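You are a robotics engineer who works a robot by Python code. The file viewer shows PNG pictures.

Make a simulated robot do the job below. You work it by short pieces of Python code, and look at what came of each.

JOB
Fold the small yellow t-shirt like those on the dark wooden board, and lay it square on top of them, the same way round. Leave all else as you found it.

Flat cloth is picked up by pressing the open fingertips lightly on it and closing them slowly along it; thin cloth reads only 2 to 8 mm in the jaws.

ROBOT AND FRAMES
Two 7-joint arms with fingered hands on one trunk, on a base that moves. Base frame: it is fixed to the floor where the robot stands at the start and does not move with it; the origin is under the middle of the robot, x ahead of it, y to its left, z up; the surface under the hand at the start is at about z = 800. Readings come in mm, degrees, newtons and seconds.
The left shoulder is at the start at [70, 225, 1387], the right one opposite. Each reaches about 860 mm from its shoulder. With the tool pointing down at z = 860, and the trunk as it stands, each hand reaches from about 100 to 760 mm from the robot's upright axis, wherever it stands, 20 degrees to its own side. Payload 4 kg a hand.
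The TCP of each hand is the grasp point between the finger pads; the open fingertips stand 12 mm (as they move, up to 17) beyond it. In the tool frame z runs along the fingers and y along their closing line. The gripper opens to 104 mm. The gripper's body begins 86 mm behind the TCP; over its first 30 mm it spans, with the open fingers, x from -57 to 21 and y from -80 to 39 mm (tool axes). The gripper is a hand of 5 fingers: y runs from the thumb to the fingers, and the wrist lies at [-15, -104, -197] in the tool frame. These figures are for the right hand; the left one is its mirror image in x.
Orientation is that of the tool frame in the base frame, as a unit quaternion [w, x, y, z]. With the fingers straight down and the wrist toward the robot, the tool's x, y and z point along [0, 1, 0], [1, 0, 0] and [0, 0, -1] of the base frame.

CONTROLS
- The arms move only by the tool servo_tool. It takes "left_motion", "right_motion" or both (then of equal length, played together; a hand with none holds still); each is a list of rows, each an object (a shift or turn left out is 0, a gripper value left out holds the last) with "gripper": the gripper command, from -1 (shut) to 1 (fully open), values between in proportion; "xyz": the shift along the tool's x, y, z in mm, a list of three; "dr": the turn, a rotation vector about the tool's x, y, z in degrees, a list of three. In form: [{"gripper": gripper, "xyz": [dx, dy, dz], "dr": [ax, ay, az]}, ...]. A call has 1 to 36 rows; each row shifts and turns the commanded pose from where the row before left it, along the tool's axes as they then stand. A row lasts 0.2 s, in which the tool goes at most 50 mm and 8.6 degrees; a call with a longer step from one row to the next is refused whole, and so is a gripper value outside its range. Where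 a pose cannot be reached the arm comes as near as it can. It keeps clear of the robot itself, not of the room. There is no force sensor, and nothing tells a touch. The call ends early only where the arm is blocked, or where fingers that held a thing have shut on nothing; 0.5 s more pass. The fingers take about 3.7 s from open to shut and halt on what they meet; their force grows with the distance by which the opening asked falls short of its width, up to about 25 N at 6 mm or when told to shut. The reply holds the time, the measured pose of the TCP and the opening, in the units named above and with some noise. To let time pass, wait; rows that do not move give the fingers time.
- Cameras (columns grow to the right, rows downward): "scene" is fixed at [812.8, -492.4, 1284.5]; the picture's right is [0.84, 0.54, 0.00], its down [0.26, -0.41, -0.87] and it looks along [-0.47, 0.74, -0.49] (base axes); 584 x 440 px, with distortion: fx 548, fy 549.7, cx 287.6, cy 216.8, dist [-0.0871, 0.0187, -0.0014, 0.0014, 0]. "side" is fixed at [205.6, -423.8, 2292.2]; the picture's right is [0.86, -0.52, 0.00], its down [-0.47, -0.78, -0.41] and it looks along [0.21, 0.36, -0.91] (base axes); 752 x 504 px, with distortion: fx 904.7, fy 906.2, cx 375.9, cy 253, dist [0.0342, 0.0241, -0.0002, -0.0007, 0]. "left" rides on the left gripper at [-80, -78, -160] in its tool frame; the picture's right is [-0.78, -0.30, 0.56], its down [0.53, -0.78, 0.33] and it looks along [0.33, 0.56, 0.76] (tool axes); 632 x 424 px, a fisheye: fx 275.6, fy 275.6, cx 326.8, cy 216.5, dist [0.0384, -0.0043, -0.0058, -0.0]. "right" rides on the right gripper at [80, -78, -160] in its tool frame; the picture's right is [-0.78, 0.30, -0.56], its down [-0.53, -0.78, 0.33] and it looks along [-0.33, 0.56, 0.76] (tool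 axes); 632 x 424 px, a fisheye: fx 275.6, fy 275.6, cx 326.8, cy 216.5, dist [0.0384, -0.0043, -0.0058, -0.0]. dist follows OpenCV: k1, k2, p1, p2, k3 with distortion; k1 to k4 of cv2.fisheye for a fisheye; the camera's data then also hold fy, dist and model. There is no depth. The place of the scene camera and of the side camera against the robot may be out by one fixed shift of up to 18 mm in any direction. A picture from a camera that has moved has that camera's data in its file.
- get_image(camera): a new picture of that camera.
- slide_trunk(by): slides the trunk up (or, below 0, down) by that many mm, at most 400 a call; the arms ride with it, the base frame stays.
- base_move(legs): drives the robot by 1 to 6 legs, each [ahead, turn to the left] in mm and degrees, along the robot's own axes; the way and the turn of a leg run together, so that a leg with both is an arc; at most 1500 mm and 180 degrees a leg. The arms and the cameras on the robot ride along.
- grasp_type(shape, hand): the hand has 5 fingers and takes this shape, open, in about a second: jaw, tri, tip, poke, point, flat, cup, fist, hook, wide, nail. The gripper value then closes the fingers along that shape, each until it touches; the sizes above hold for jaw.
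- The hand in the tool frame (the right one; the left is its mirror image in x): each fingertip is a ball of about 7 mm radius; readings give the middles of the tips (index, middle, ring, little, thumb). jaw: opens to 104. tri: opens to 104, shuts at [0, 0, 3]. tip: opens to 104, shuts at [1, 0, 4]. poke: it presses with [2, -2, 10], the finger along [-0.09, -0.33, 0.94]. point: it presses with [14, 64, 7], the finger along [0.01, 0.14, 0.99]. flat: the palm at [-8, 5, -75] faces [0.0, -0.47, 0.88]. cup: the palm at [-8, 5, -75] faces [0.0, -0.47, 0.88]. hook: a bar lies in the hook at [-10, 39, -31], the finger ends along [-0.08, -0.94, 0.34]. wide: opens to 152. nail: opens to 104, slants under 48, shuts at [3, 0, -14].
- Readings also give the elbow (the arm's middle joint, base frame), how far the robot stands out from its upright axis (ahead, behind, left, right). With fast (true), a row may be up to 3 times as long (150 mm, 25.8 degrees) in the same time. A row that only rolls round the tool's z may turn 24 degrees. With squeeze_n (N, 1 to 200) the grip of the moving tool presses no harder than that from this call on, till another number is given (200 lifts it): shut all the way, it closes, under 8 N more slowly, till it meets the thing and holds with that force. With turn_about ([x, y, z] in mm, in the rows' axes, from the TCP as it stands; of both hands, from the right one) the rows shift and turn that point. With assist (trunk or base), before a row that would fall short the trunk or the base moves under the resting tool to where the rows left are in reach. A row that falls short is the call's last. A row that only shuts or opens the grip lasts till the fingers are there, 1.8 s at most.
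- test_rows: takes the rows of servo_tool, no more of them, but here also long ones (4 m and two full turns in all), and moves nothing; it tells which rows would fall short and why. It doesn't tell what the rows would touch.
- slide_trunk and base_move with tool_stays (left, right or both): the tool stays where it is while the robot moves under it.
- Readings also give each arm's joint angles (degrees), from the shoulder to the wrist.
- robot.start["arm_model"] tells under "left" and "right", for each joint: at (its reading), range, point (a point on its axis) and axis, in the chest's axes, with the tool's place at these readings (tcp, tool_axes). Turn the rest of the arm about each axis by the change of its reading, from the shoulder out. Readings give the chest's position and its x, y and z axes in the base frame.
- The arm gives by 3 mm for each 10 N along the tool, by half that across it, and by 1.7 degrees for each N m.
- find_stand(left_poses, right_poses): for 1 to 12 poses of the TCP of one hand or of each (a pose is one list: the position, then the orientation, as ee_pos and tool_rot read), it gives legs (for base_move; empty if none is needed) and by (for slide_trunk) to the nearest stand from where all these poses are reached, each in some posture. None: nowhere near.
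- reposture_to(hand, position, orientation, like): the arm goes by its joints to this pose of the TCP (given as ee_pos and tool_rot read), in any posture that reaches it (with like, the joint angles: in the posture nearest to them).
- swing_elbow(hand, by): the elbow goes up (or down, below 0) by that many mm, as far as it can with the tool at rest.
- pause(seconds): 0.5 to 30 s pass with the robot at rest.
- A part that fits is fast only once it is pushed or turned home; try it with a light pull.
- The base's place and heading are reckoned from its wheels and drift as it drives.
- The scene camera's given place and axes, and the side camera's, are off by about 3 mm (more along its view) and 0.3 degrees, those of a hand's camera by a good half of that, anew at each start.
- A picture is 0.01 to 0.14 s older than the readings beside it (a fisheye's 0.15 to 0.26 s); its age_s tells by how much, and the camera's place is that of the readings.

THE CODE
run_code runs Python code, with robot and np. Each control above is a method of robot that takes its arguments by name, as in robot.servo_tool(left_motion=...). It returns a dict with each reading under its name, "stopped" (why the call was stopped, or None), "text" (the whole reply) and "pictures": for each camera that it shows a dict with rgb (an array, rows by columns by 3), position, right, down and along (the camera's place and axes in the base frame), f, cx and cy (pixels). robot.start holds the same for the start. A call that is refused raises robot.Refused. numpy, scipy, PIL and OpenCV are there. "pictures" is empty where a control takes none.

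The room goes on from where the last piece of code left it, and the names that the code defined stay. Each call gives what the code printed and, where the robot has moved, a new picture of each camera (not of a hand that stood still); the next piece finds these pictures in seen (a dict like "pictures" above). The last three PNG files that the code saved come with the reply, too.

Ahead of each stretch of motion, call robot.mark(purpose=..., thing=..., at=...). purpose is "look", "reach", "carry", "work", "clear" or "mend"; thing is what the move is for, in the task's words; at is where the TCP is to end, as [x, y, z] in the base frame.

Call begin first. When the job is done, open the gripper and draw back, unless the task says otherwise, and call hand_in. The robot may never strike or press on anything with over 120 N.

Request:
begin()

```text
The code runs in /workdir/runs/start0.
time_s: 0.0
left_ee_pos: [545.4, 206.1, 1016.8]
left_tool_rot: [0.001, 0.706, 0.708, -0.002]
left_gripper_width: 103.7
left_shape: jaw
left_fingertips: [[-6.3, 58.2, 3.2], [11.5, 59.0, 4.6], [28.3, 60.8, 0.3], [43.0, 57.8, -18.9], [-0.3, -58.4, 1.9]]
left_joint angles: [14.0, 8.4, -7.3, 107.9, 5.0, -84.0, 9.7]
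left_elbow: [168.0, 271.0, 1075.0]
right_ee_pos: [537.0, -227.4, 993.8]
right_tool_rot: [0.001, 0.706, 0.708, -0.001]
right_gripper_width: 103.7
right_shape: jaw
right_fingertips: [[5.4, 57.3, 3.2], [-10.6, 58.5, 3.3], [-28.0, 59.6, 0.4], [-42.5, 56.7, -19.3], [0.4, -59.2, 1.9]]
right_joint angles: [11.9, 19.2, -12.8, 107.2, 11.6, -78.2, 17.6]
right_elbow: [154.0, -329.0, 1085.0]
trunk travel left (down, up): [-882.0, 58.0]
robot x, y, heading: [1.1, 3.7, 0.0]
stands out: [620.0, 270.0, 330.0, 400.0]
chest position: [0.2, -0.0, 1386.9]
chest axes: [[1.0, 0.0, -0.0002], [0.0, 1.0, 0.0], [0.0002, 0.0, 1.0]]
at 0 s; pictures: scene, right, left, side
```

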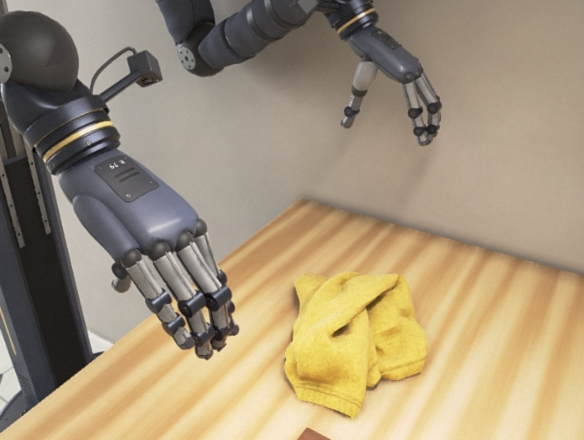

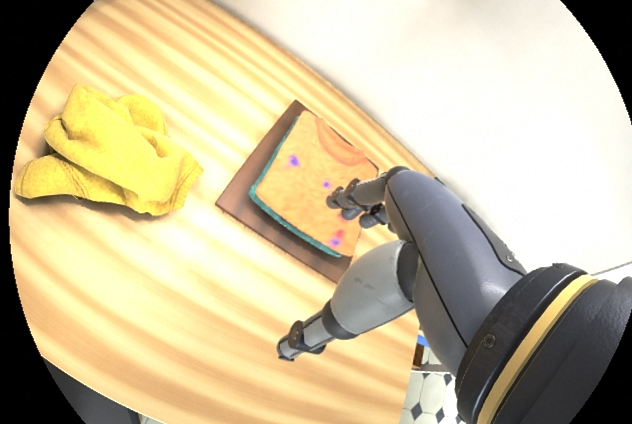

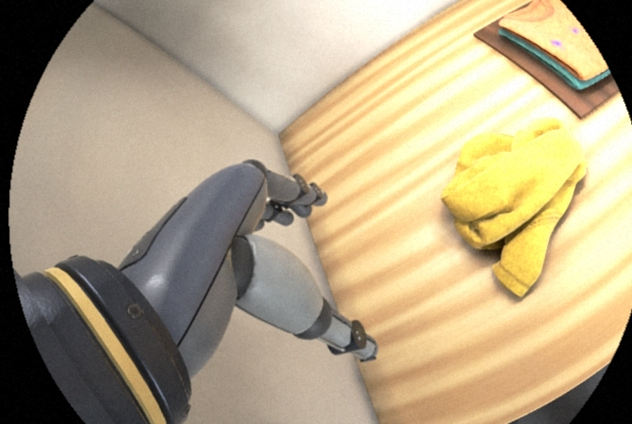

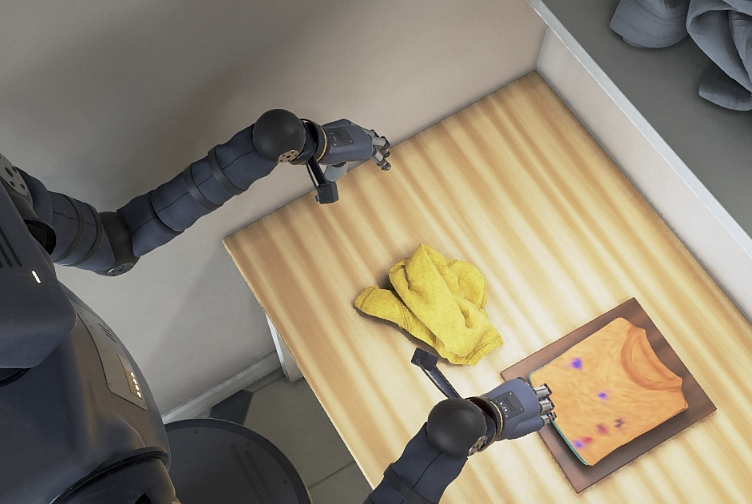

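```python
import numpy as np, cv2, os
from PIL import Image
print(robot.start.keys())
P=robot.start['pictures']
for k,v in P.items():
    print(k,{a:(b if a!='rgb' else b.shape) for a,b in v.items()})
print(robot.start['arm_model'])
print(os.getcwd(), os.listdir('.'))
```

```text
dict_keys(['stopped', 'text', 'time_s', 'left_ee_pos', 'left_tool_rot', 'left_gripper_width', 'left_shape', 'left_fingertips', 'left_joint angles', 'left_elbow', 'right_ee_pos', 'right_tool_rot', 'right_gripper_width', 'right_shape', 'right_fingertips', 'right_joint angles', 'right_elbow', 'trunk travel left (down, up)', 'robot x, y, heading', 'stands out', 'chest position', 'chest axes', 'pictures', 'arm_model'])
scene {'position': array([ 812.8, -492.4, 1284.5]), 'right': array([0.8447, 0.5353, 0.    ]), 'down': array([ 0.2617, -0.4131, -0.8723]), 'along': array([-0.4669,  0.7368, -0.489 ]), 'f': 548.0, 'cx': 287.6, 'cy': 216.8, 'fy': 549.7, 'dist': array([-0.0871,  0.0187, -0.0014,  0.0014,  0.    ]), 'model': 'radial', 'age_s': 0.074, 'rgb': (440, 584, 3)}
right {'position': array([ 459.1, -148. , 1154.5]), 'right': array([ 0.2962, -0.7762,  0.5566]), 'down': array([-0.777 , -0.5347, -0.3322]), 'along': array([ 0.5555, -0.3341, -0.7614]), 'f': 275.6, 'cx': 326.8, 'cy': 216.5, 'fy': 275.6, 'dist': array([ 0.0384, -0.0043, -0.0058, -0.    ]), 'model': 'fisheye', 'age_s': 0.199, 'rgb': (424, 632, 3)}
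left {'position': array([ 468.3,  126. , 1177.3]), 'right': array([-0.2968, -0.7781, -0.5536]), 'down': array([-0.7782,  0.5331, -0.3321]), 'along': array([ 0.5534,  0.3323, -0.7637]), 'f': 275.6, 'cx': 326.8, 'cy': 216.5, 'fy': 275.6, 'dist': array([ 0.0384, -0.0043, -0.0058, -0.    ]), 'model': 'fisheye', 'age_s': 0.2, 'rgb': (424, 632, 3)}
side {'position': array([ 205.6, -423.8, 2292.2]), 'right': array([ 0.8571, -0.5151,  0.    ]), 'down': array([-0.4686, -0.7798, -0.415 ]), 'along': array([ 0.2138,  0.3557, -0.9098]), 'f': 904.7, 'cx': 375.9, 'cy': 253.0, 'fy': 906.2, 'dist': array([ 0.0342,  0.0241, -0.0002, -0.0007,  0.    ]), 'model': 'radial', 'age_s': 0.086, 'rgb': (504, 752, 3)}
{'left': {'at': [13.96, 8.39, -7.28, 107.88, 4.96, -84.0, 9.72], 'range': [[-66.0, 170.0], [-23.0, 147.0], [-147.0, 147.0], [2.0, 144.0], [-164.0, 164.0], [-115.0, 115.0], [-172.0, 172.0]], 'point': [[69.8, 155.0, 0.1], [69.8, 225.0, 0.1], [93.4, 239.5, -95.0], [167.9, 270.6, -312.3], [262.5, 256.4, -279.1], [441.0, 221.8, -172.5], [474.0, 221.7, -216.5]], 'axis': [[0.0, -1.0, 0.0], [0.9704, 0.0, 0.2414], [-0.2389, -0.1458, 0.96], [-0.0881, -0.9813, -0.171], [-0.847, 0.1641, -0.5056], [-0.1331, -0.9863, -0.0971], [-0.6003, 0.0022, 0.7998]], 'slides': [False, False, False, False, False, False, False], 'tcp': [545.1, 206.1, -369.9], 'tool_axes': [[-0.002, 1.0, -0.0043], [1.0, 0.002, -0.0019], [-0.0019, -0.0043, -1.0]]}, 'right': {'at': [11.95, 19.2, -12.8, 107.22, 11.57, -78.21, 17.59], 'range': [[-66.0, 170.0], [-23.0, 147.0], [-147.0, 147.0], [2.0, 144.0], [-164.0, 164.0], [-115.0, 115.0], [-172.0, 172.0]], 'point': [[69.8, -155.0, 0.1], [69.8, -225.0, 0.1], [89.2, -257.5, -91.4], [153.7, -329.3, -302.2], [249.3, -304.9, -279.5], [432.2, -242.3, -195.5], [465.3, -242.3, -239.4]], 'axis':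 [[0.0, -1.0, 0.0], [-0.9783, 0.0, -0.2072], [0.1956, -0.3289, -0.9239], [0.1502, -0.9209, 0.3597], [0.8677, 0.2972, 0.3985], [0.2422, -0.9528, 0.1832], [0.6022, -0.0005, -0.7984]], 'slides': [False, False, False, False, False, False, False], 'tcp': [536.7, -227.4, -392.8], 'tool_axes': [[-0.001, 1.0, -0.0013], [1.0, 0.001, 0.0004], [0.0004, -0.0013, -1.0]]}}
/workdir/runs/start0 ['now.json', '.link', '.new', '.mark', '.shown', 'printed.txt', 'pics']
at 0 s; pictures: none, as the robot has not moved
```

```python
from scipy.spatial.transform import Rotation as R
def proj(c,pts):
    pts=np.asarray(pts,float).reshape(-1,3)
    d=pts-c['position']
    M=np.array([c['right'],c['down'],c['along']])
    q=d@M.T
    k=c['dist']
    if c['model']=='fisheye':
        r=np.hypot(q[:,0],q[:,1]); th=np.arctan2(r,q[:,2])
        td=th*(1+k[0]*th**2+k[1]*th**4+k[2]*th**6+k[3]*th**8)
        s=td/np.maximum(r,1e-9)
        x=q[:,0]*s;y=q[:,1]*s
        bad=th>1.45
    else:
        x=q[:,0]/q[:,2];y=q[:,1]/q[:,2];r2=x*x+y*y
        rad=1+k[0]*r2+k[1]*r2**2+k[4]*r2**3
        x,y=x*rad+2*k[2]*x*y+k[3]*(r2+2*x*x), y*rad+k[2]*(r2+2*y*y)+2*k[3]*x*y
        bad=(q[:,2]<=0)|(r2>1.2)
    o=np.stack([c['f']*x+c['cx'],c['fy']*y+c['cy']],1)
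    o[bad]=-1000
    return o
def ray(c,uv):
    uv=np.asarray(uv,float).reshape(-1,1,2)
    K=np.array([[c['f'],0,c['cx']],[0,c['fy'],c['cy']],[0,0,1]])
    if c['model']=='fisheye':
        xd=(uv[:,0,0]-c['cx'])/c['f'];yd=(uv[:,0,1]-c['cy'])/c['fy']
        td=np.hypot(xd,yd);th=td.copy();k=c['dist']
        for i in range(20):
            th=td/(1+k[0]*th**2+k[1]*th**4+k[2]*th**6+k[3]*th**8)
        q=np.stack([np.sin(th)*xd/td,np.sin(th)*yd/td,np.cos(th)],1)
    else:
        n=cv2.undistortPoints(uv,K,np.array(c['dist']))[:,0]
        q=np.c_[n,np.ones(len(n))]
    M=np.array([c['right'],c['down'],c['along']])
    d=q@M
    return d/np.linalg.norm(d,axis=1,keepdims=True)
def onz(c,uv,z=800):
    d=ray(c,uv);t=(z-c['position'][2])/d[:,2]
    return c['position']+d*t[:,None]
def tri(obs):
    A=np.zeros((3,3));b=np.zeros(3);L=[]
    for c,uv in obs:
        d=ray(c,uv)[0];Q=np.eye(3)-np.outer(d,d);A+=Q;b+=Q@c['position'];L.append((Q,c['position']))
    p=np.linalg.solve(A,b)
    return p.round(1),[round(float(np.linalg.norm(Q@(p-o))),1) for Q,o in L]
def ortho(c,x0=250,x1=1000,y0=-550,y1=450,z=800,s=1.0,grid=50,name=None):
    # image: up = +x, left = +y
    W=int((y1-y0)*s);H=int((x1-x0)*s)
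    jj,ii=np.meshgrid(np.arange(W),np.arange(H))
    X=x1-ii/s;Y=y1-jj/s
    uv=proj(c,np.stack([X,Y,np.full_like(X,z)],-1).reshape(-1,3)).reshape(H,W,2).astype(np.float32)
    im=cv2.remap(c['rgb'],uv[...,0],uv[...,1],cv2.INTER_CUBIC)
    if grid:
        ov=im.copy()
        for x in range(int(np.ceil(x0/grid))*grid,int(x1)+1,grid):
            i=int((x1-x)*s);cv2.line(ov,(0,i),(W,i),(0,0,255),1)
        for y in range(int(np.ceil(y0/grid))*grid,int(y1)+1,grid):
            j=int((y1-y)*s);cv2.line(ov,(j,0),(j,H),(0,0,255),1)
        im=cv2.addWeighted(ov,.25,im,.75,0)
        for x in range(int(np.ceil(x0/grid))*grid,int(x1)+1,grid):
            i=int((x1-x)*s);cv2.putText(im,str(x),(2,i-2),0,.4,(0,0,200),1)
        for y in range(int(np.ceil(y0/grid))*grid,int(y1)+1,grid):
            j=int((y1-y)*s);cv2.putText(im,str(y),(j+2,12),0,.4,(0,0,200),1)
    if name: Image.fromarray(im).save(name)
    return im
def crop(c,x0,y0,x1,y1,s=3,name='c.png'):
    im=cv2.resize(c['rgb'][y0:y1,x0:x1],None,fx=s,fy=s,interpolation=cv2.INTER_CUBIC)
    if name: Image.fromarray(im).save(name)
    return im
P0=robot.start['pictures']
ortho(P0['side'],200,1050,-650,450,name='a.png')
crop(P0['side'],480,280,740,504,4,'b.png')
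crop(P0['right'],200,80,400,300,4,'c.png')
```

```text
at 0 s; pictures: a.png, b.png, c.png
```

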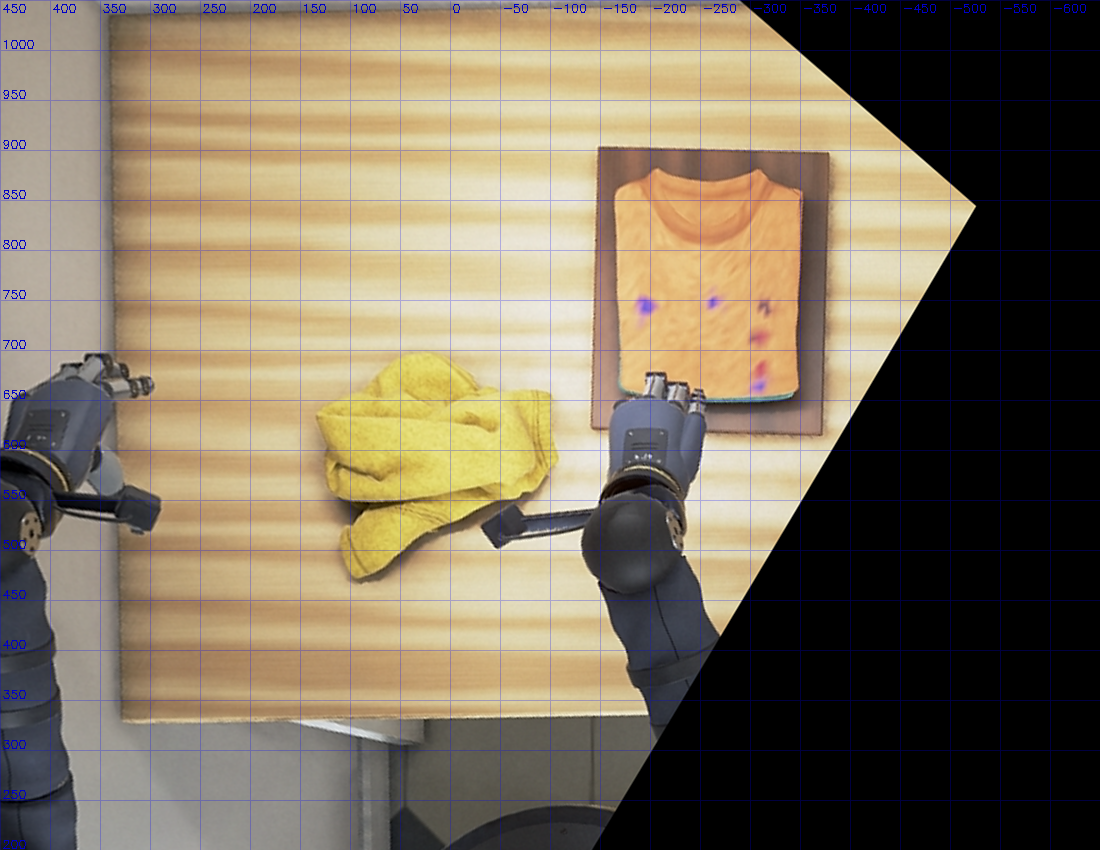

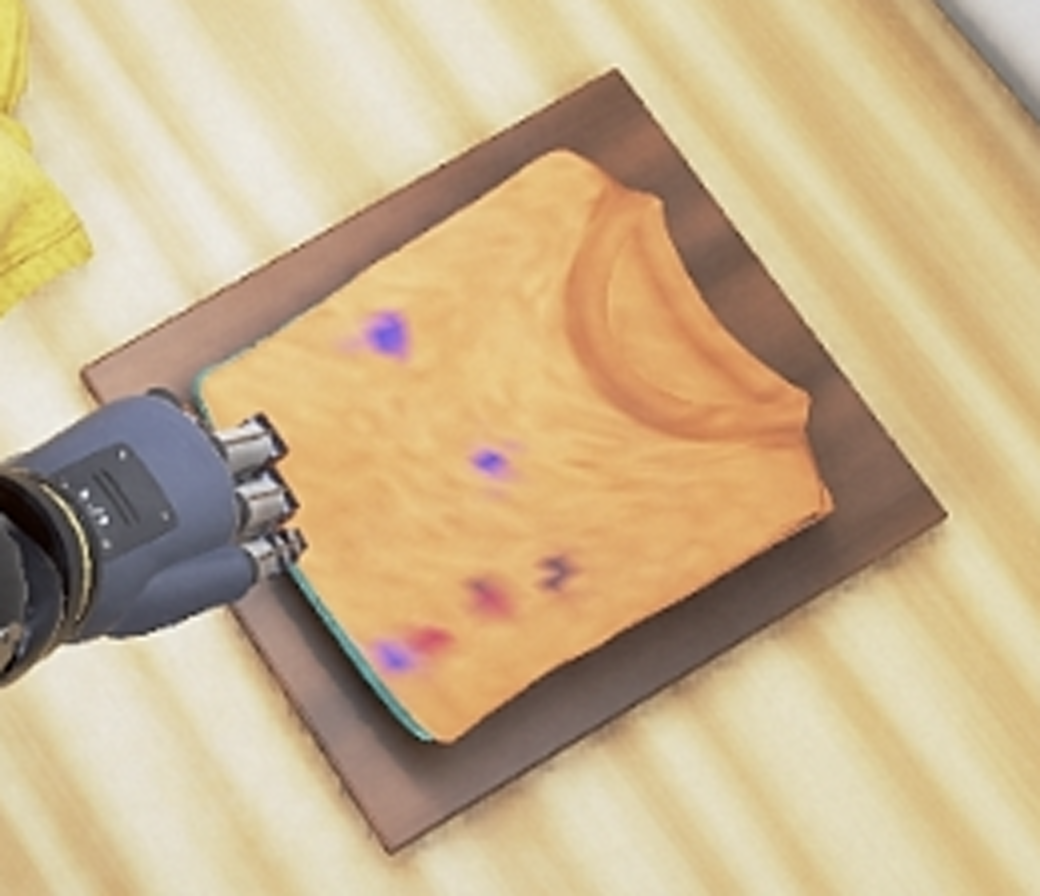

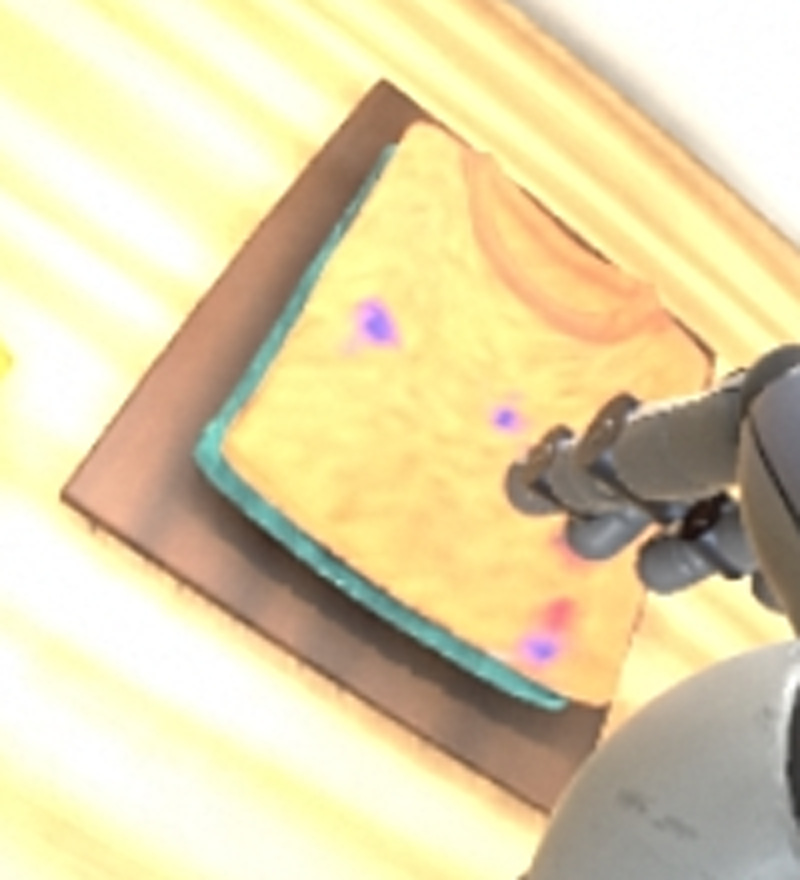

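```python
a=crop(P0['side'],335,225,525,385,5,'a.png')
b=crop(P0['scene'],265,250,450,430,5,'b.png')
c1=crop(P0['left'],420,100,610,310,4,None)
c2=crop(P0['right'],5,50,215,260,4,None)
Image.fromarray(np.hstack([c1,c2])).save('c.png')
```

```text
at 0 s; pictures: a.png, b.png, c.png
```

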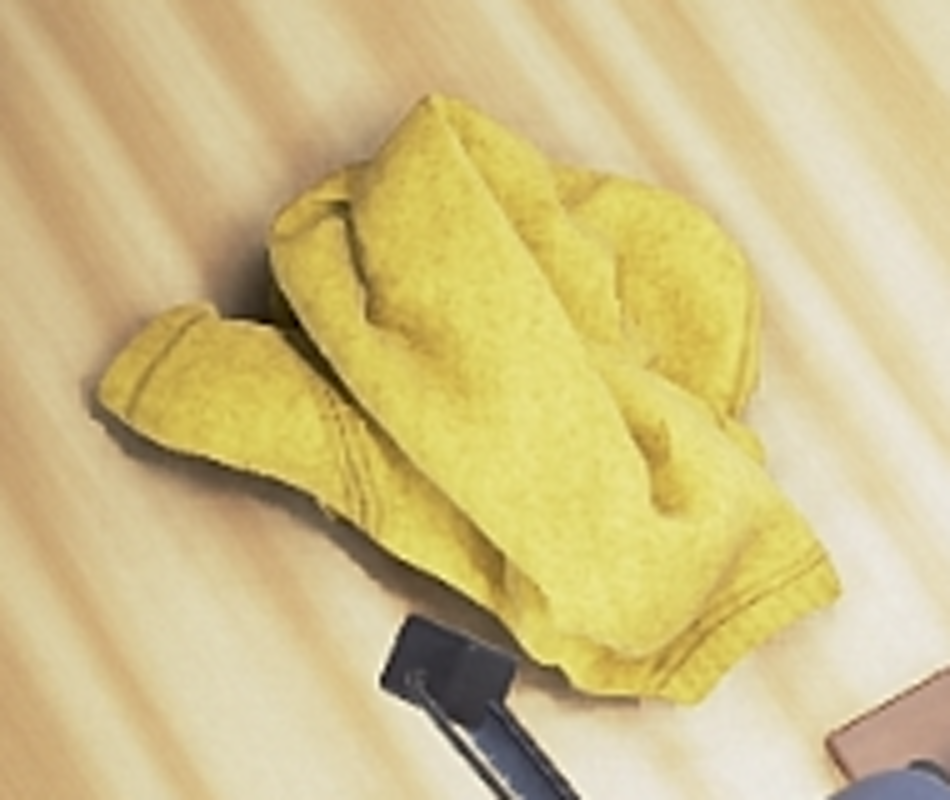

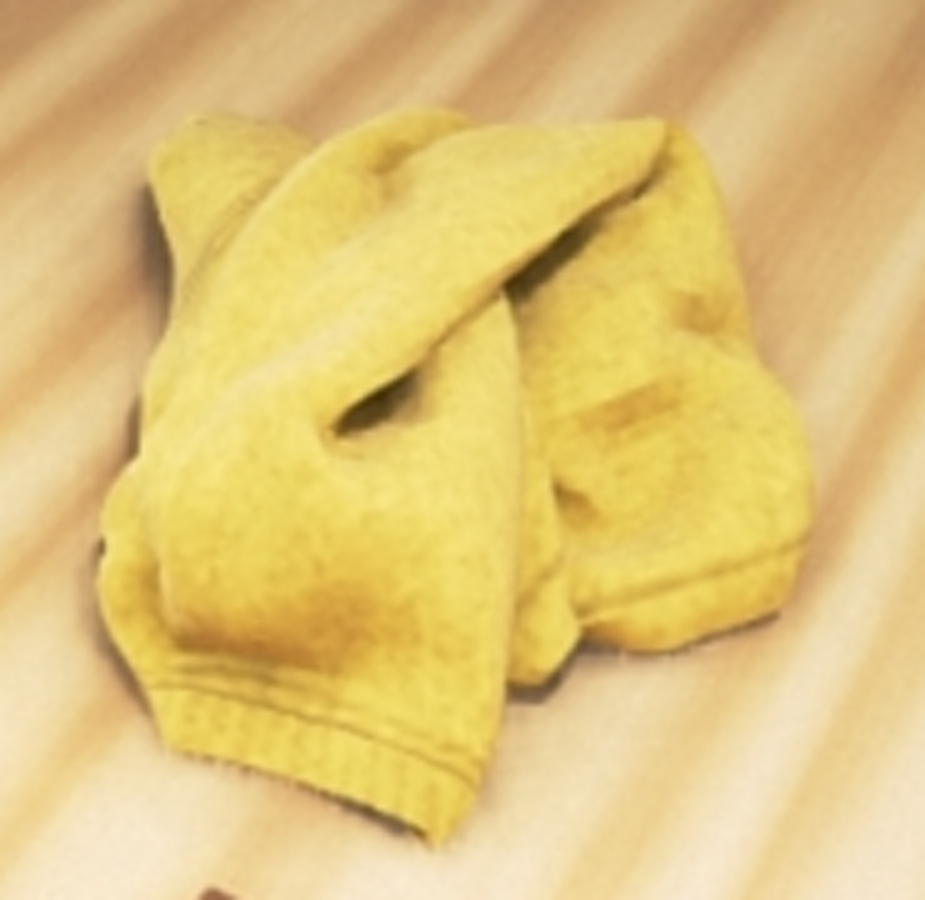

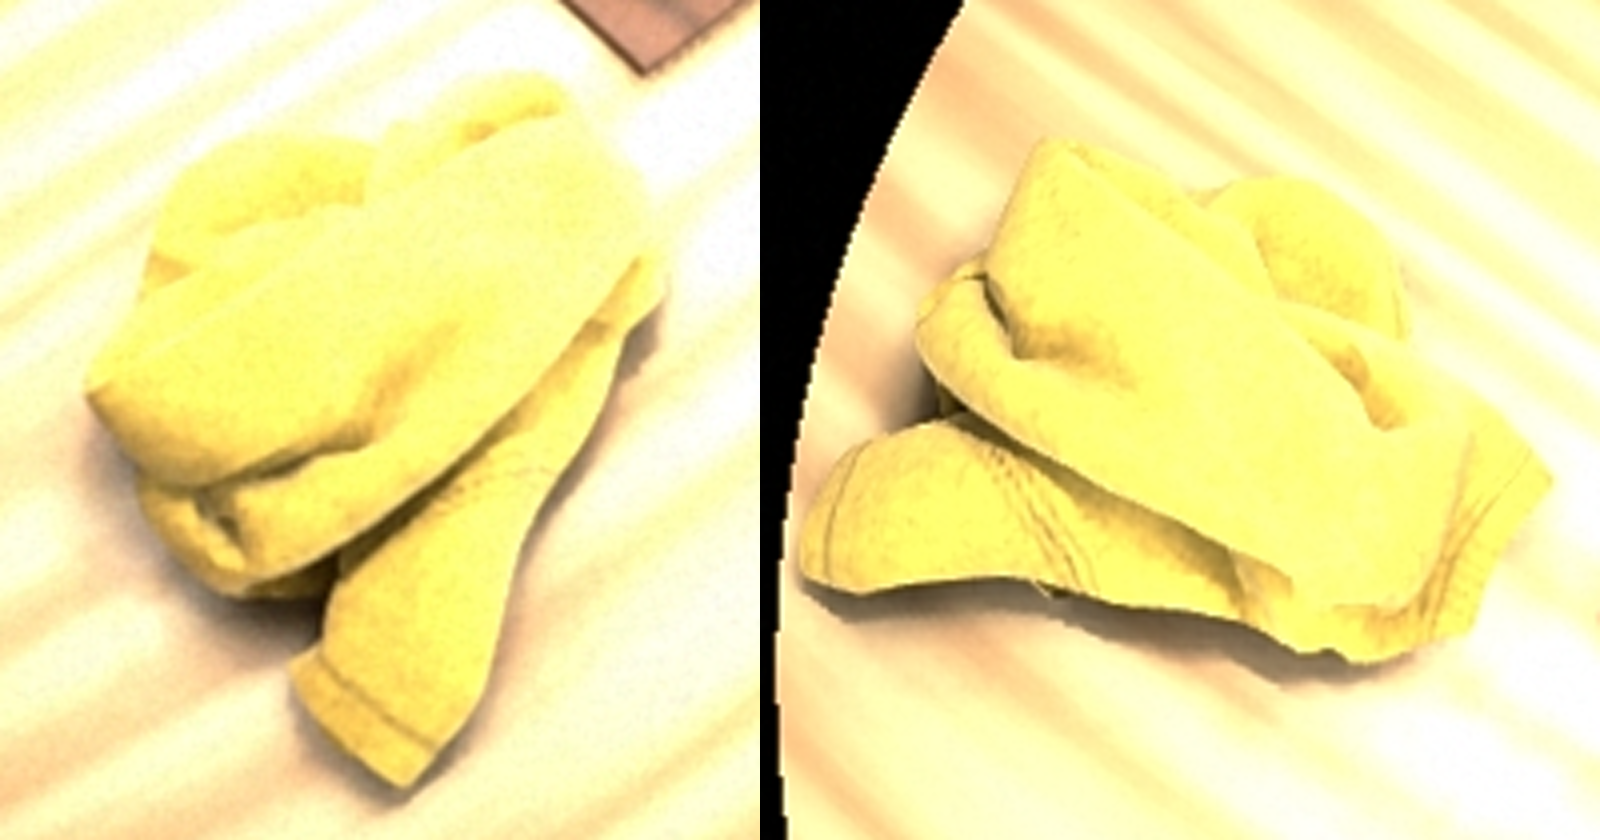

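```python
crop(P0['left'],460,0,632,130,6,'a.png')
S=P0['side'];Rr=P0['right'];L=P0['left'];Sc=P0['scene']
def u(x0,y0,s,p): return (x0+(p[0]+.5)/s-.5,y0+(p[1]+.5)/s-.5)
print('board near-left',tri([(S,u(480,280,4,(81,372))),(Rr,u(200,80,4,(62,494))),(L,(581,117)),(Sc,(307,428))]))
print('board far-left',tri([(S,u(480,280,4,(615,68))),(Rr,u(200,80,4,(384,78))),(L,(474,35))]))
print('blue1',tri([(S,u(480,280,4,(387,334))),(Rr,u(200,80,4,(376,324))),(L,(558,44))]))
print('blue2',tri([(S,u(480,280,4,(490,462))),(Rr,u(200,80,4,(505,417))),(L,(575,31))]))
print('blue3',tri([(S,u(480,280,4,(396,658))),(Rr,u(200,80,4,(541,650)))]))
print('table near-left corner',tri([(S,(223,240)),(Sc,(303,199))]))
print('table far-left corner',tri([(S,(536,70)),(L,(279,133))]))
```

```text
board near-left (array([ 621.6, -144.7,  809.4]), [2.2, 5.6, 3.1, 5.8])
board far-left (array([ 895.7, -149.5,  813.9]), [1.3, 2.0, 1.8])
blue1 (array([ 723.1, -201.5,  857.7]), [2.4, 3.4, 1.5])
blue2 (array([ 731.1, -265.1,  849.5]), [3.1, 4.1, 1.6])
blue3 (array([ 653.4, -311.4,  844.1]), [2.4, 2.4])
table near-left corner (array([330.3, 328.2, 791.7]), [1.7, 1.7])
table far-left corner (array([1029.6,  329.7,  809.7]), [3.1, 3.1])
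at 0 s; pictures: a.png
```

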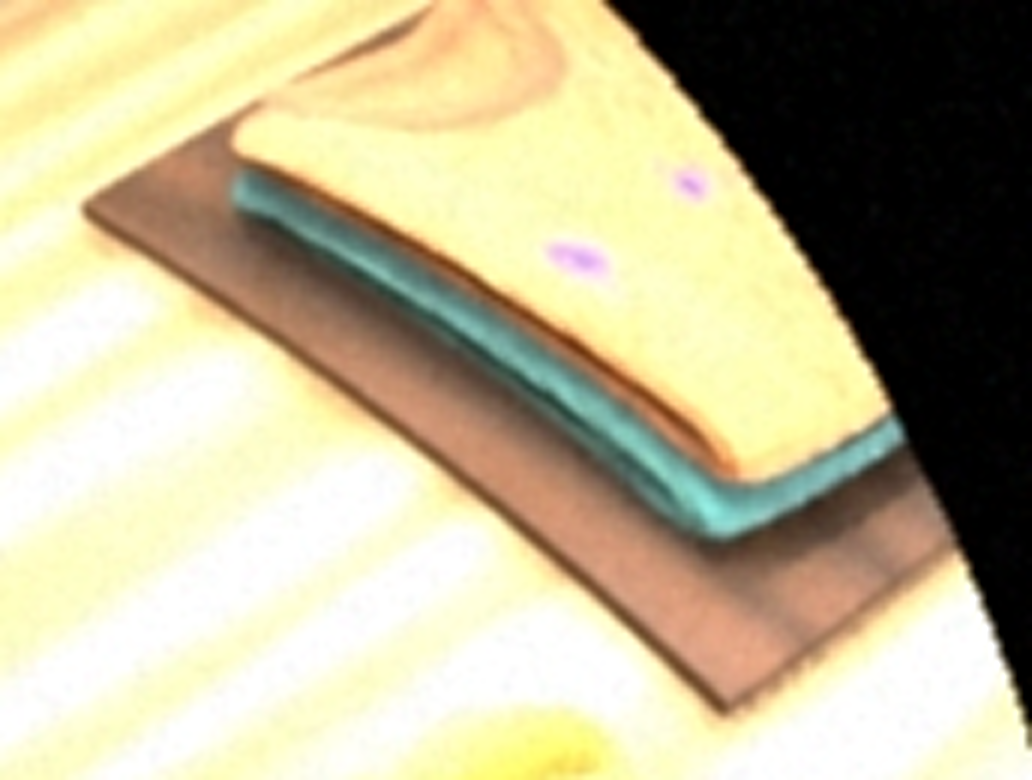

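```python
def grab(cam,n=4):
    ims=[]
    for i in range(n):
        r=robot.get_image(camera=cam); c=r['pictures'][cam]; ims.append(c['rgb'].astype(float))
    c=dict(c); c['rgb']=np.clip(np.mean(ims,0),0,255).astype(np.uint8); 
    global last; last=r
    return c
A={k:grab(k,5) for k in ['side','scene','left','right']}
print(last.keys()); print(last['text'])
def rot(q): return R.from_quat([q[1],q[2],q[3],q[0]])
def tips(r,h): return np.array(r[h+'_ee_pos'])+rot(r[h+'_tool_rot']).apply(np.array(r[h+'_fingertips']))
def overlay(c,pts,box,s=4,name=None):
    im=crop(c,*box,s,None).copy()
    for p in proj(c,pts):
        cv2.circle(im,(int((p[0]-box[0]+.5)*s),int((p[1]-box[1]+.5)*s)),4,(255,0,0),1)
    if name: Image.fromarray(im).save(name)
    return im
T=np.vstack([tips(robot.start,'left'),tips(robot.start,'right')])
i1=overlay(A['scene'],T,(90,230,260,380),5); i2=overlay(A['scene'],T,(320,30,490,180),5)
Image.fromarray(np.hstack([i1,i2])).save('a.png')
i1=overlay(A['side'],T,(300,110,410,210),7); i2=overlay(A['side'],T,(470,360,580,460),7)
Image.fromarray(np.hstack([i1,i2])).save('b.png')
ortho(A['side'],600,920,-420,-110,z=850,s=3,name='c.png')
```

```text
dict_keys(['stopped', 'text', 'taken', 'pictures'])
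taken
at 0 s; pictures: a.png, b.png, c.png
```

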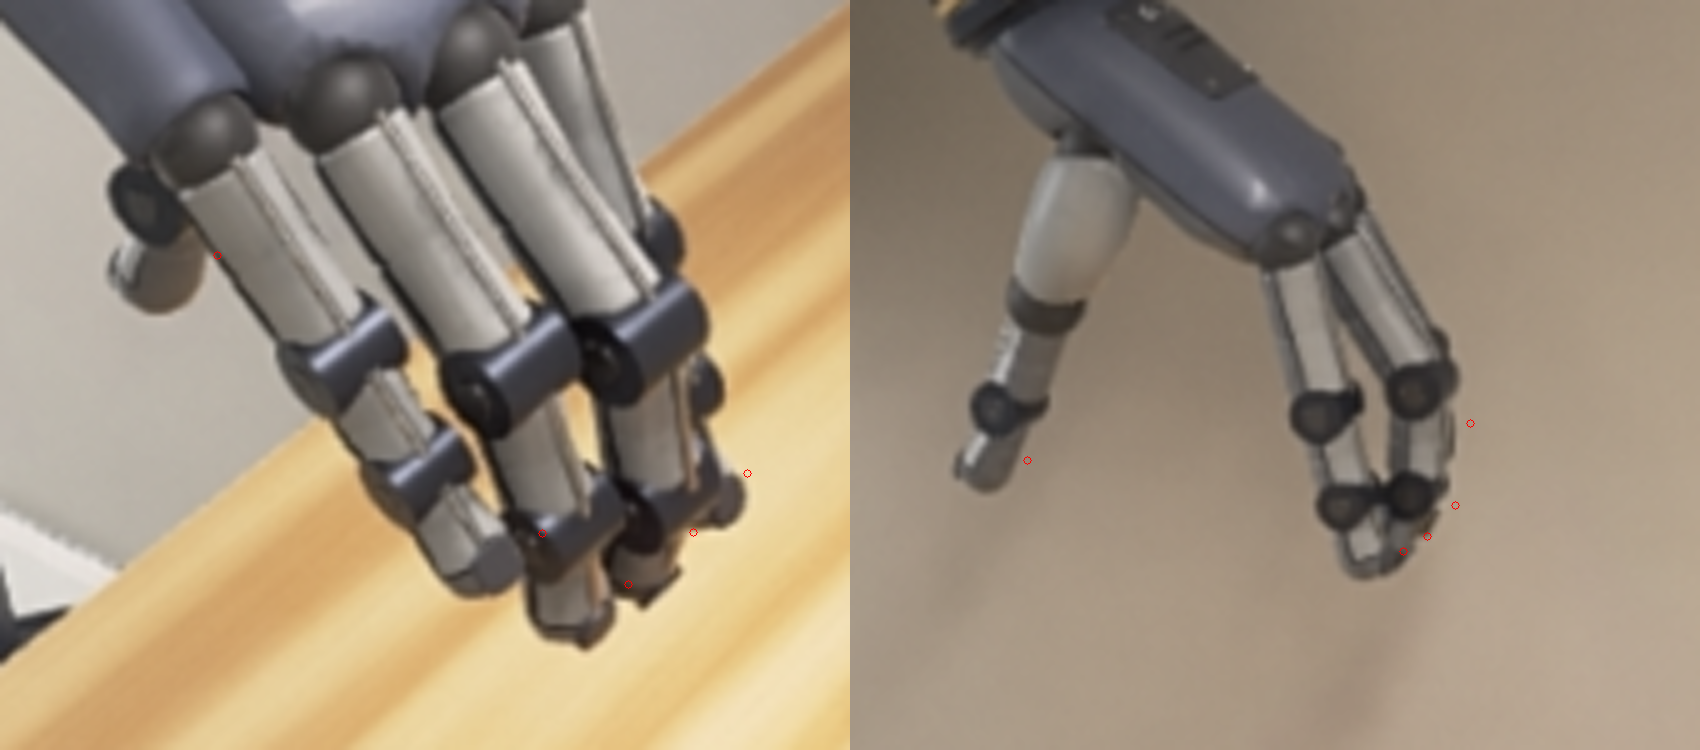

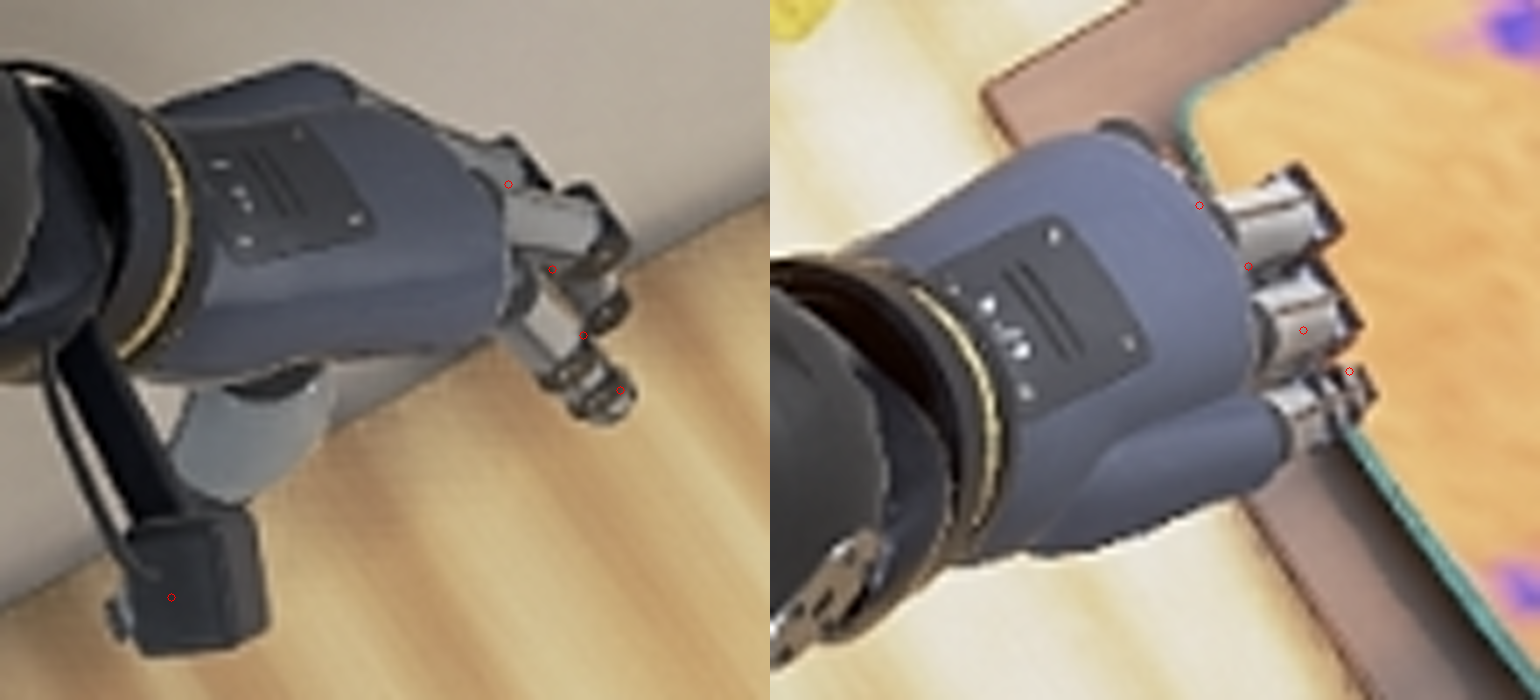

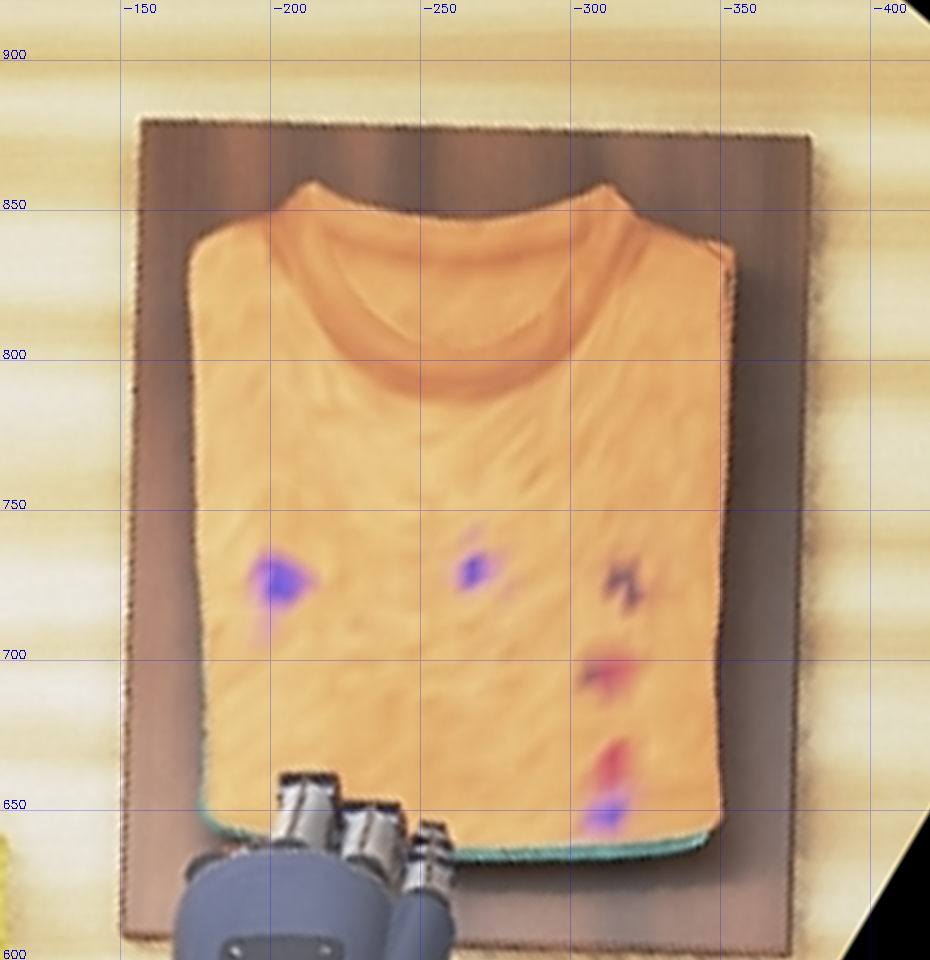

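```python
from scipy.optimize import least_squares
TL=tips(robot.start,'left');TR=tips(robot.start,'right')
known=[('scene',TR[4],u(90,230,5,(157,268))),('scene',TR[3],u(90,230,5,(478,560))),('scene',TR[2],u(90,230,5,(568,608))),('scene',TR[1],u(90,230,5,(643,567))),('scene',TR[0],u(90,230,5,(718,497))),
('scene',TL[4],u(320,30,5,(135,464))),('scene',TL[0],u(320,30,5,(518,551))),('side',TL[0],u(300,110,7,(603,398)))]
shared={
'bnl':[('side',u(480,280,4,(81,372))),('right',u(200,80,4,(62,494))),('left',u(460,0,6,(727,712))),('scene',u(265,250,5,(212,886)))],
'bfl':[('side',u(480,280,4,(615,68))),('right',u(200,80,4,(384,78))),('left',u(460,0,6,(82,208)))],
'b1':[('side',u(480,280,4,(387,334))),('right',u(200,80,4,(376,324))),('left',u(460,0,6,(580,259)))],
'b2':[('side',u(480,280,4,(490,462))),('right',u(200,80,4,(505,417))),('left',u(460,0,6,(690,184)))],
'b3':[('side',u(480,280,4,(396,658))),('right',u(200,80,4,(541,650)))],
'tnl':[('side',(223,240)),('scene',(303,199))],
'peak':[('side',u(335,225,5,(432,97))),('scene',u(265,250,5,(663,122))),('left',u(420,100,4,(85,392))),('right',u(5,50,4,(1045-760,140)))],
'collarfar':[('side',u(335,225,5,(841,597))),('scene',u(265,250,5,(437,848))),('right',u(5,50,4,(1552-760,480)))],
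'collarnear':[('side',u(335,225,5,(695,703))),('scene',u(265,250,5,(170,750))),('right',u(5,50,4,(1470-760,632)))],
'dimple':[('side',u(335,225,5,(660,512))),('scene',u(265,250,5,(333,435))),('right',u(5,50,4,(1388-760,428)))],
}
names=['scene','side','left','right']
def adj(c,dp,dr):
    c=dict(c);Rm=R.from_rotvec(np.radians(dr))
    c['position']=c['position']+dp
    for k in ['right','down','along']: c[k]=Rm.apply(c[k])
    return c
keys=list(shared)
def unpack(x):
    cams={}
    for i,n in enumerate(names):
        cams[n]=adj(P0[n],x[3+6*i:6+6*i]+(x[:3] if i<2 else 0),x[6+6*i:9+6*i])
    return cams,x[27:].reshape(-1,3)
def res(x):
    cams,pts=unpack(x);r=[x[:3]/10]
    for i in range(4):
        f=1 if i<2 else .55
        r+= [x[3+6*i:6+6*i]/(2.5*f),x[6+6*i:9+6*i]/(.25*f)]
    for n,p,uv in known: r.append((proj(cams[n],p)[0]-uv)/1.5)
    for k,p in zip(keys,pts):
        for n,uv in shared[k]: r.append((proj(cams[n],p)[0]-uv)/(0.6 if k[0]=='b' else 1.2))
    return np.concatenate(r)
x0=np.r_[np.zeros(27),np.concatenate([tri([(P0[n],uv) for n,uv in shared[k]])[0] for k in keys])]
sol=least_squares(res,x0);cams,pts=unpack(sol.x)
print(sol.x[:3].round(1),sol.x[3:27].reshape(4,6).round(2),sol.cost)
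for k,p in zip(keys,pts): print(k,p.round(1))
CAL={n:(sol.x[3+6*i:6+6*i]+sol.x[:3],sol.x[6+6*i:9+6*i]) for i,n in enumerate(names[:2])}
def fix(c,n): return adj(c,*CAL[n]) if n in CAL else c
A={k:fix(v,k) for k,v in A.items()}
def enh(im):
    im=im.astype(np.float32)
    g=im[...,:2].mean(-1)
    b=cv2.GaussianBlur(g,(0,0),25)
    o=np.clip(128+(g-b)*5,0,255).astype(np.uint8)
    return np.dstack([o]*3)
o=ortho(A['side'],440,730,-130,160,z=830,s=3,grid=0)
Image.fromarray(np.hstack([ortho(A['side'],440,730,-130,160,z=830,s=3),enh(o)])).save('a.png')
Image.fromarray(enh(crop(A['scene'],265,250,450,430,5,None))).save('b.png')
c1=crop(A['left'],420,100,610,310,4,None);c2=crop(A['right'],5,50,215,260,4,None)
cc=np.hstack([c1,c2]).astype(float); cc=np.clip((cc/255)**2.5*255,0,255).astype(np.uint8)
Image.fromarray(cc).save('c.png')
```

```text
[ 2.2  6.9 -1.3] [[-0.67  0.66  1.1   0.01 -0.01 -0.41]
 [ 0.8  -0.23 -1.18 -0.11 -0.02 -0.21]
 [ 0.29  0.94 -1.59  0.14 -0.01  0.13]
 [-0.8  -1.41  0.9  -0.1   0.02 -0.03]] 24.888456550093768
bnl [ 623.7 -141.5  809.1]
bfl [ 901.3 -149.4  809.8]
b1 [ 728.  -201.5  853.8]
b2 [ 734.4 -265.4  846.7]
b3 [ 652.7 -310.9  848.7]
tnl [338.5 331.4 793.6]
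peak [622.5 111.3 856.5]
collarfar [ 658.6 -100.7  802.6]
collarnear [ 594.3 -107.5  802.3]
dimple [606.6 -59.5 865.9]
at 0 s; pictures: a.png, b.png, c.png
```

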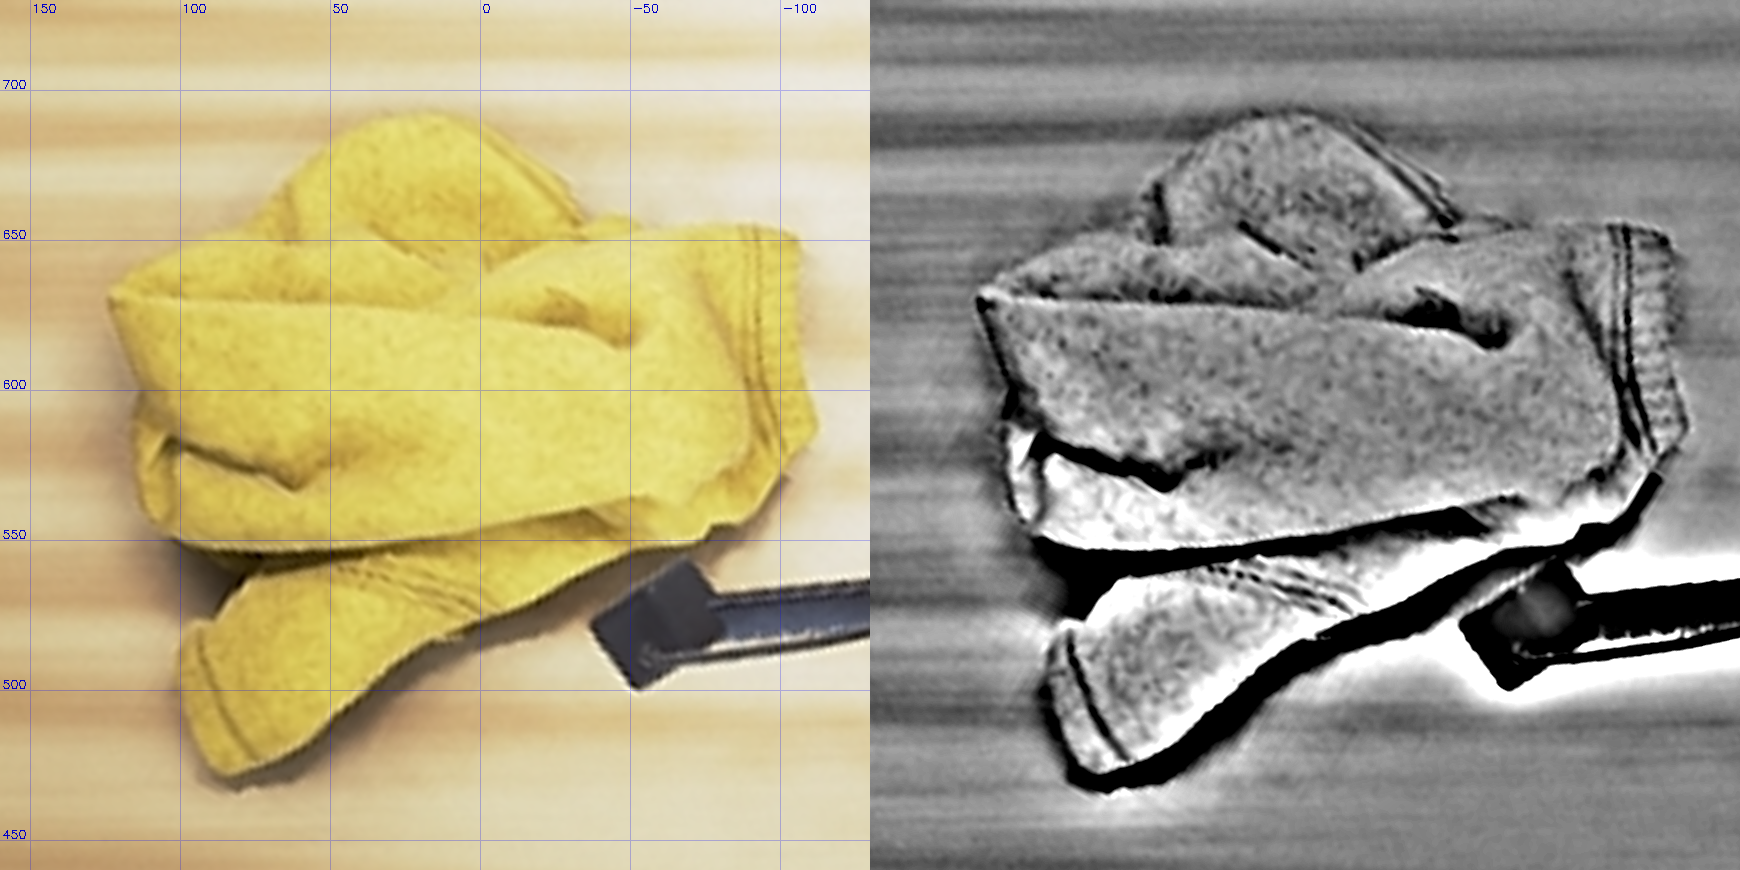

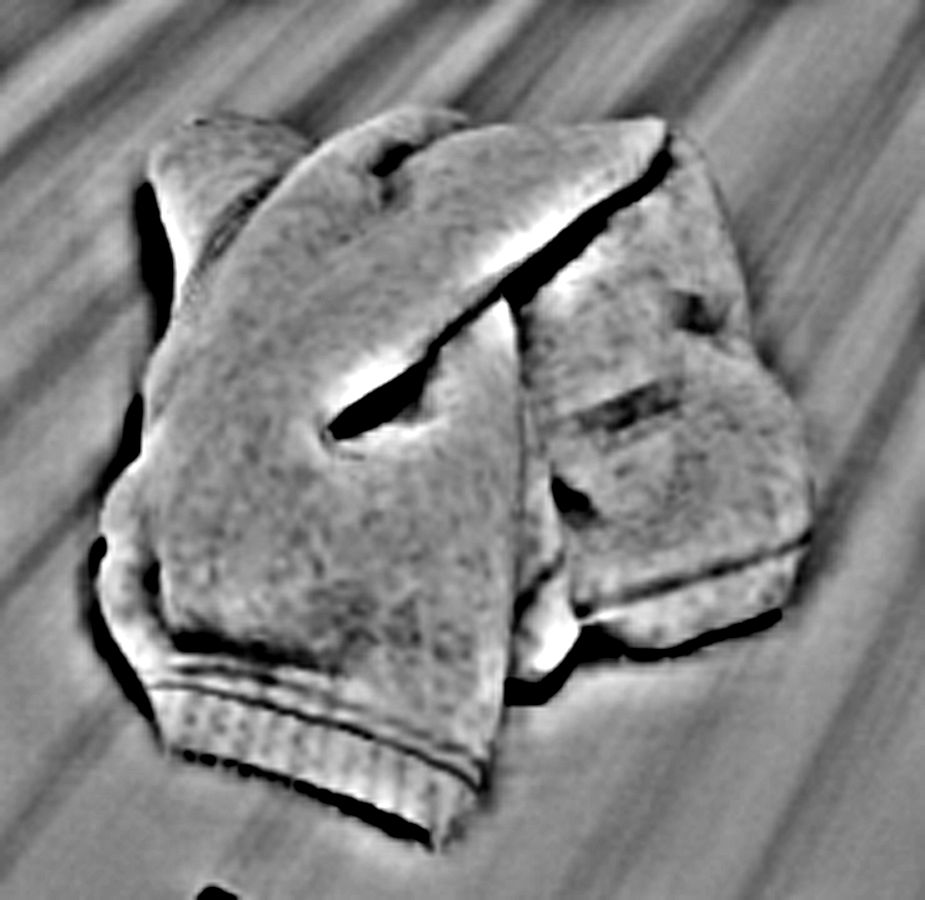

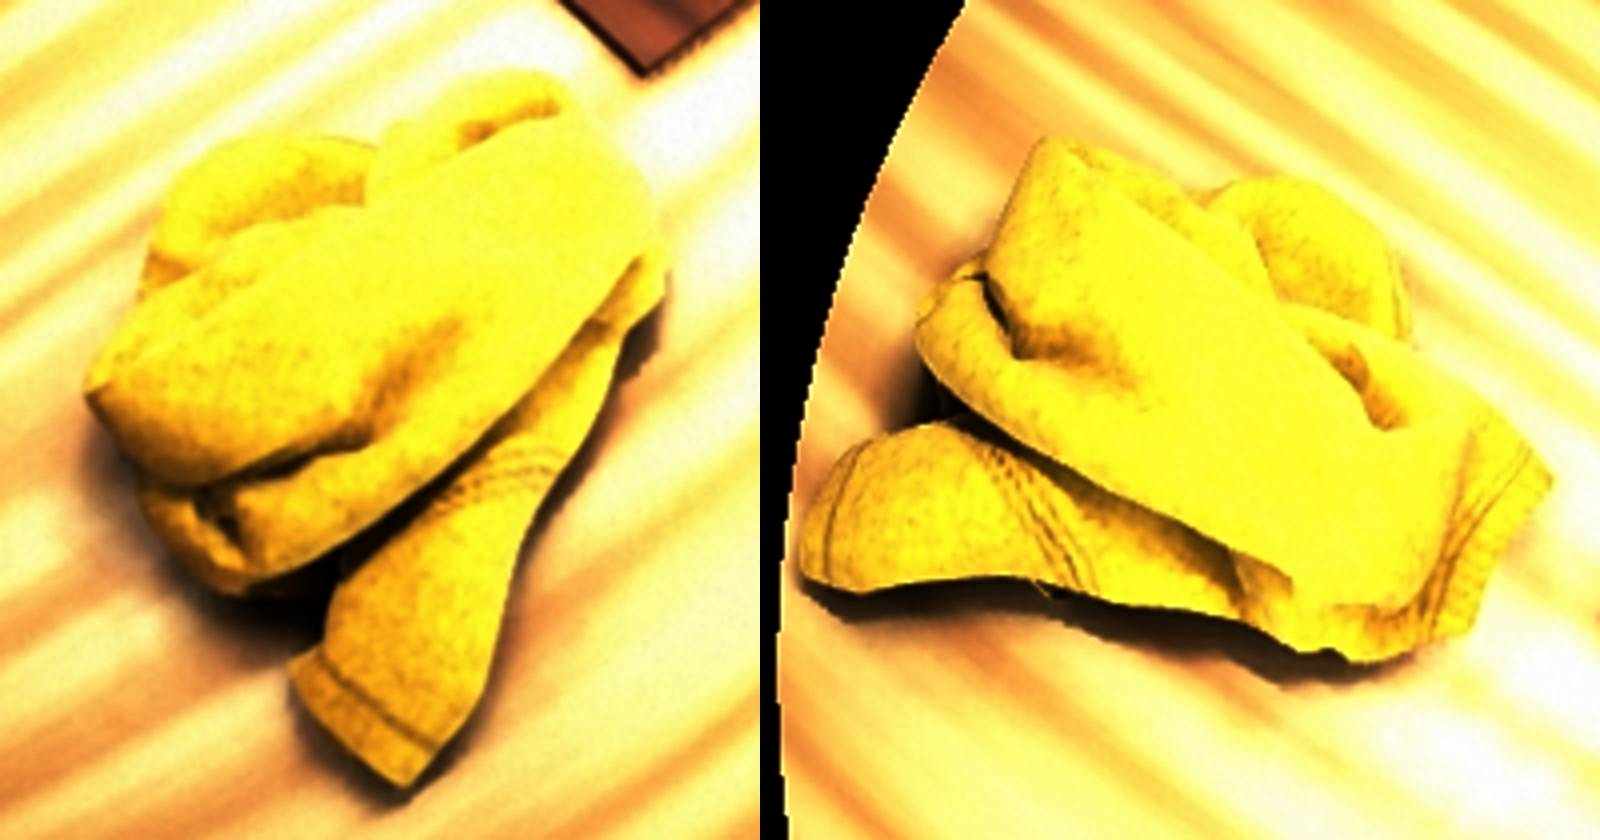

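```python
A['left']=adj(A['left'],sol.x[15:18],sol.x[18:21]);A['right']=adj(A['right'],sol.x[21:24],sol.x[24:27])
def gam(im,g=2.5): return np.clip((im/255.)**g*255,0,255).astype(np.uint8)
rows=[]
for z in (805,820,835):
    rows.append(np.hstack([ortho(A['side'],450,620,-130,130,z=z,s=2.2)]+[ortho(dict(A[k],rgb=gam(A[k]['rgb'],2)),450,620,-130,130,z=z,s=2.2) for k in ('left','right')]))
Image.fromarray(np.vstack(rows)).save('a.png')
Image.fromarray(gam(crop(A['right'],10,150,200,230,8,None),2)).save('b.png')
Image.fromarray(gam(crop(A['side'],350,275,490,375,10,None),1.3)).save('c.png')
```

```text
at 0 s; pictures: a.png, b.png, c.png
```

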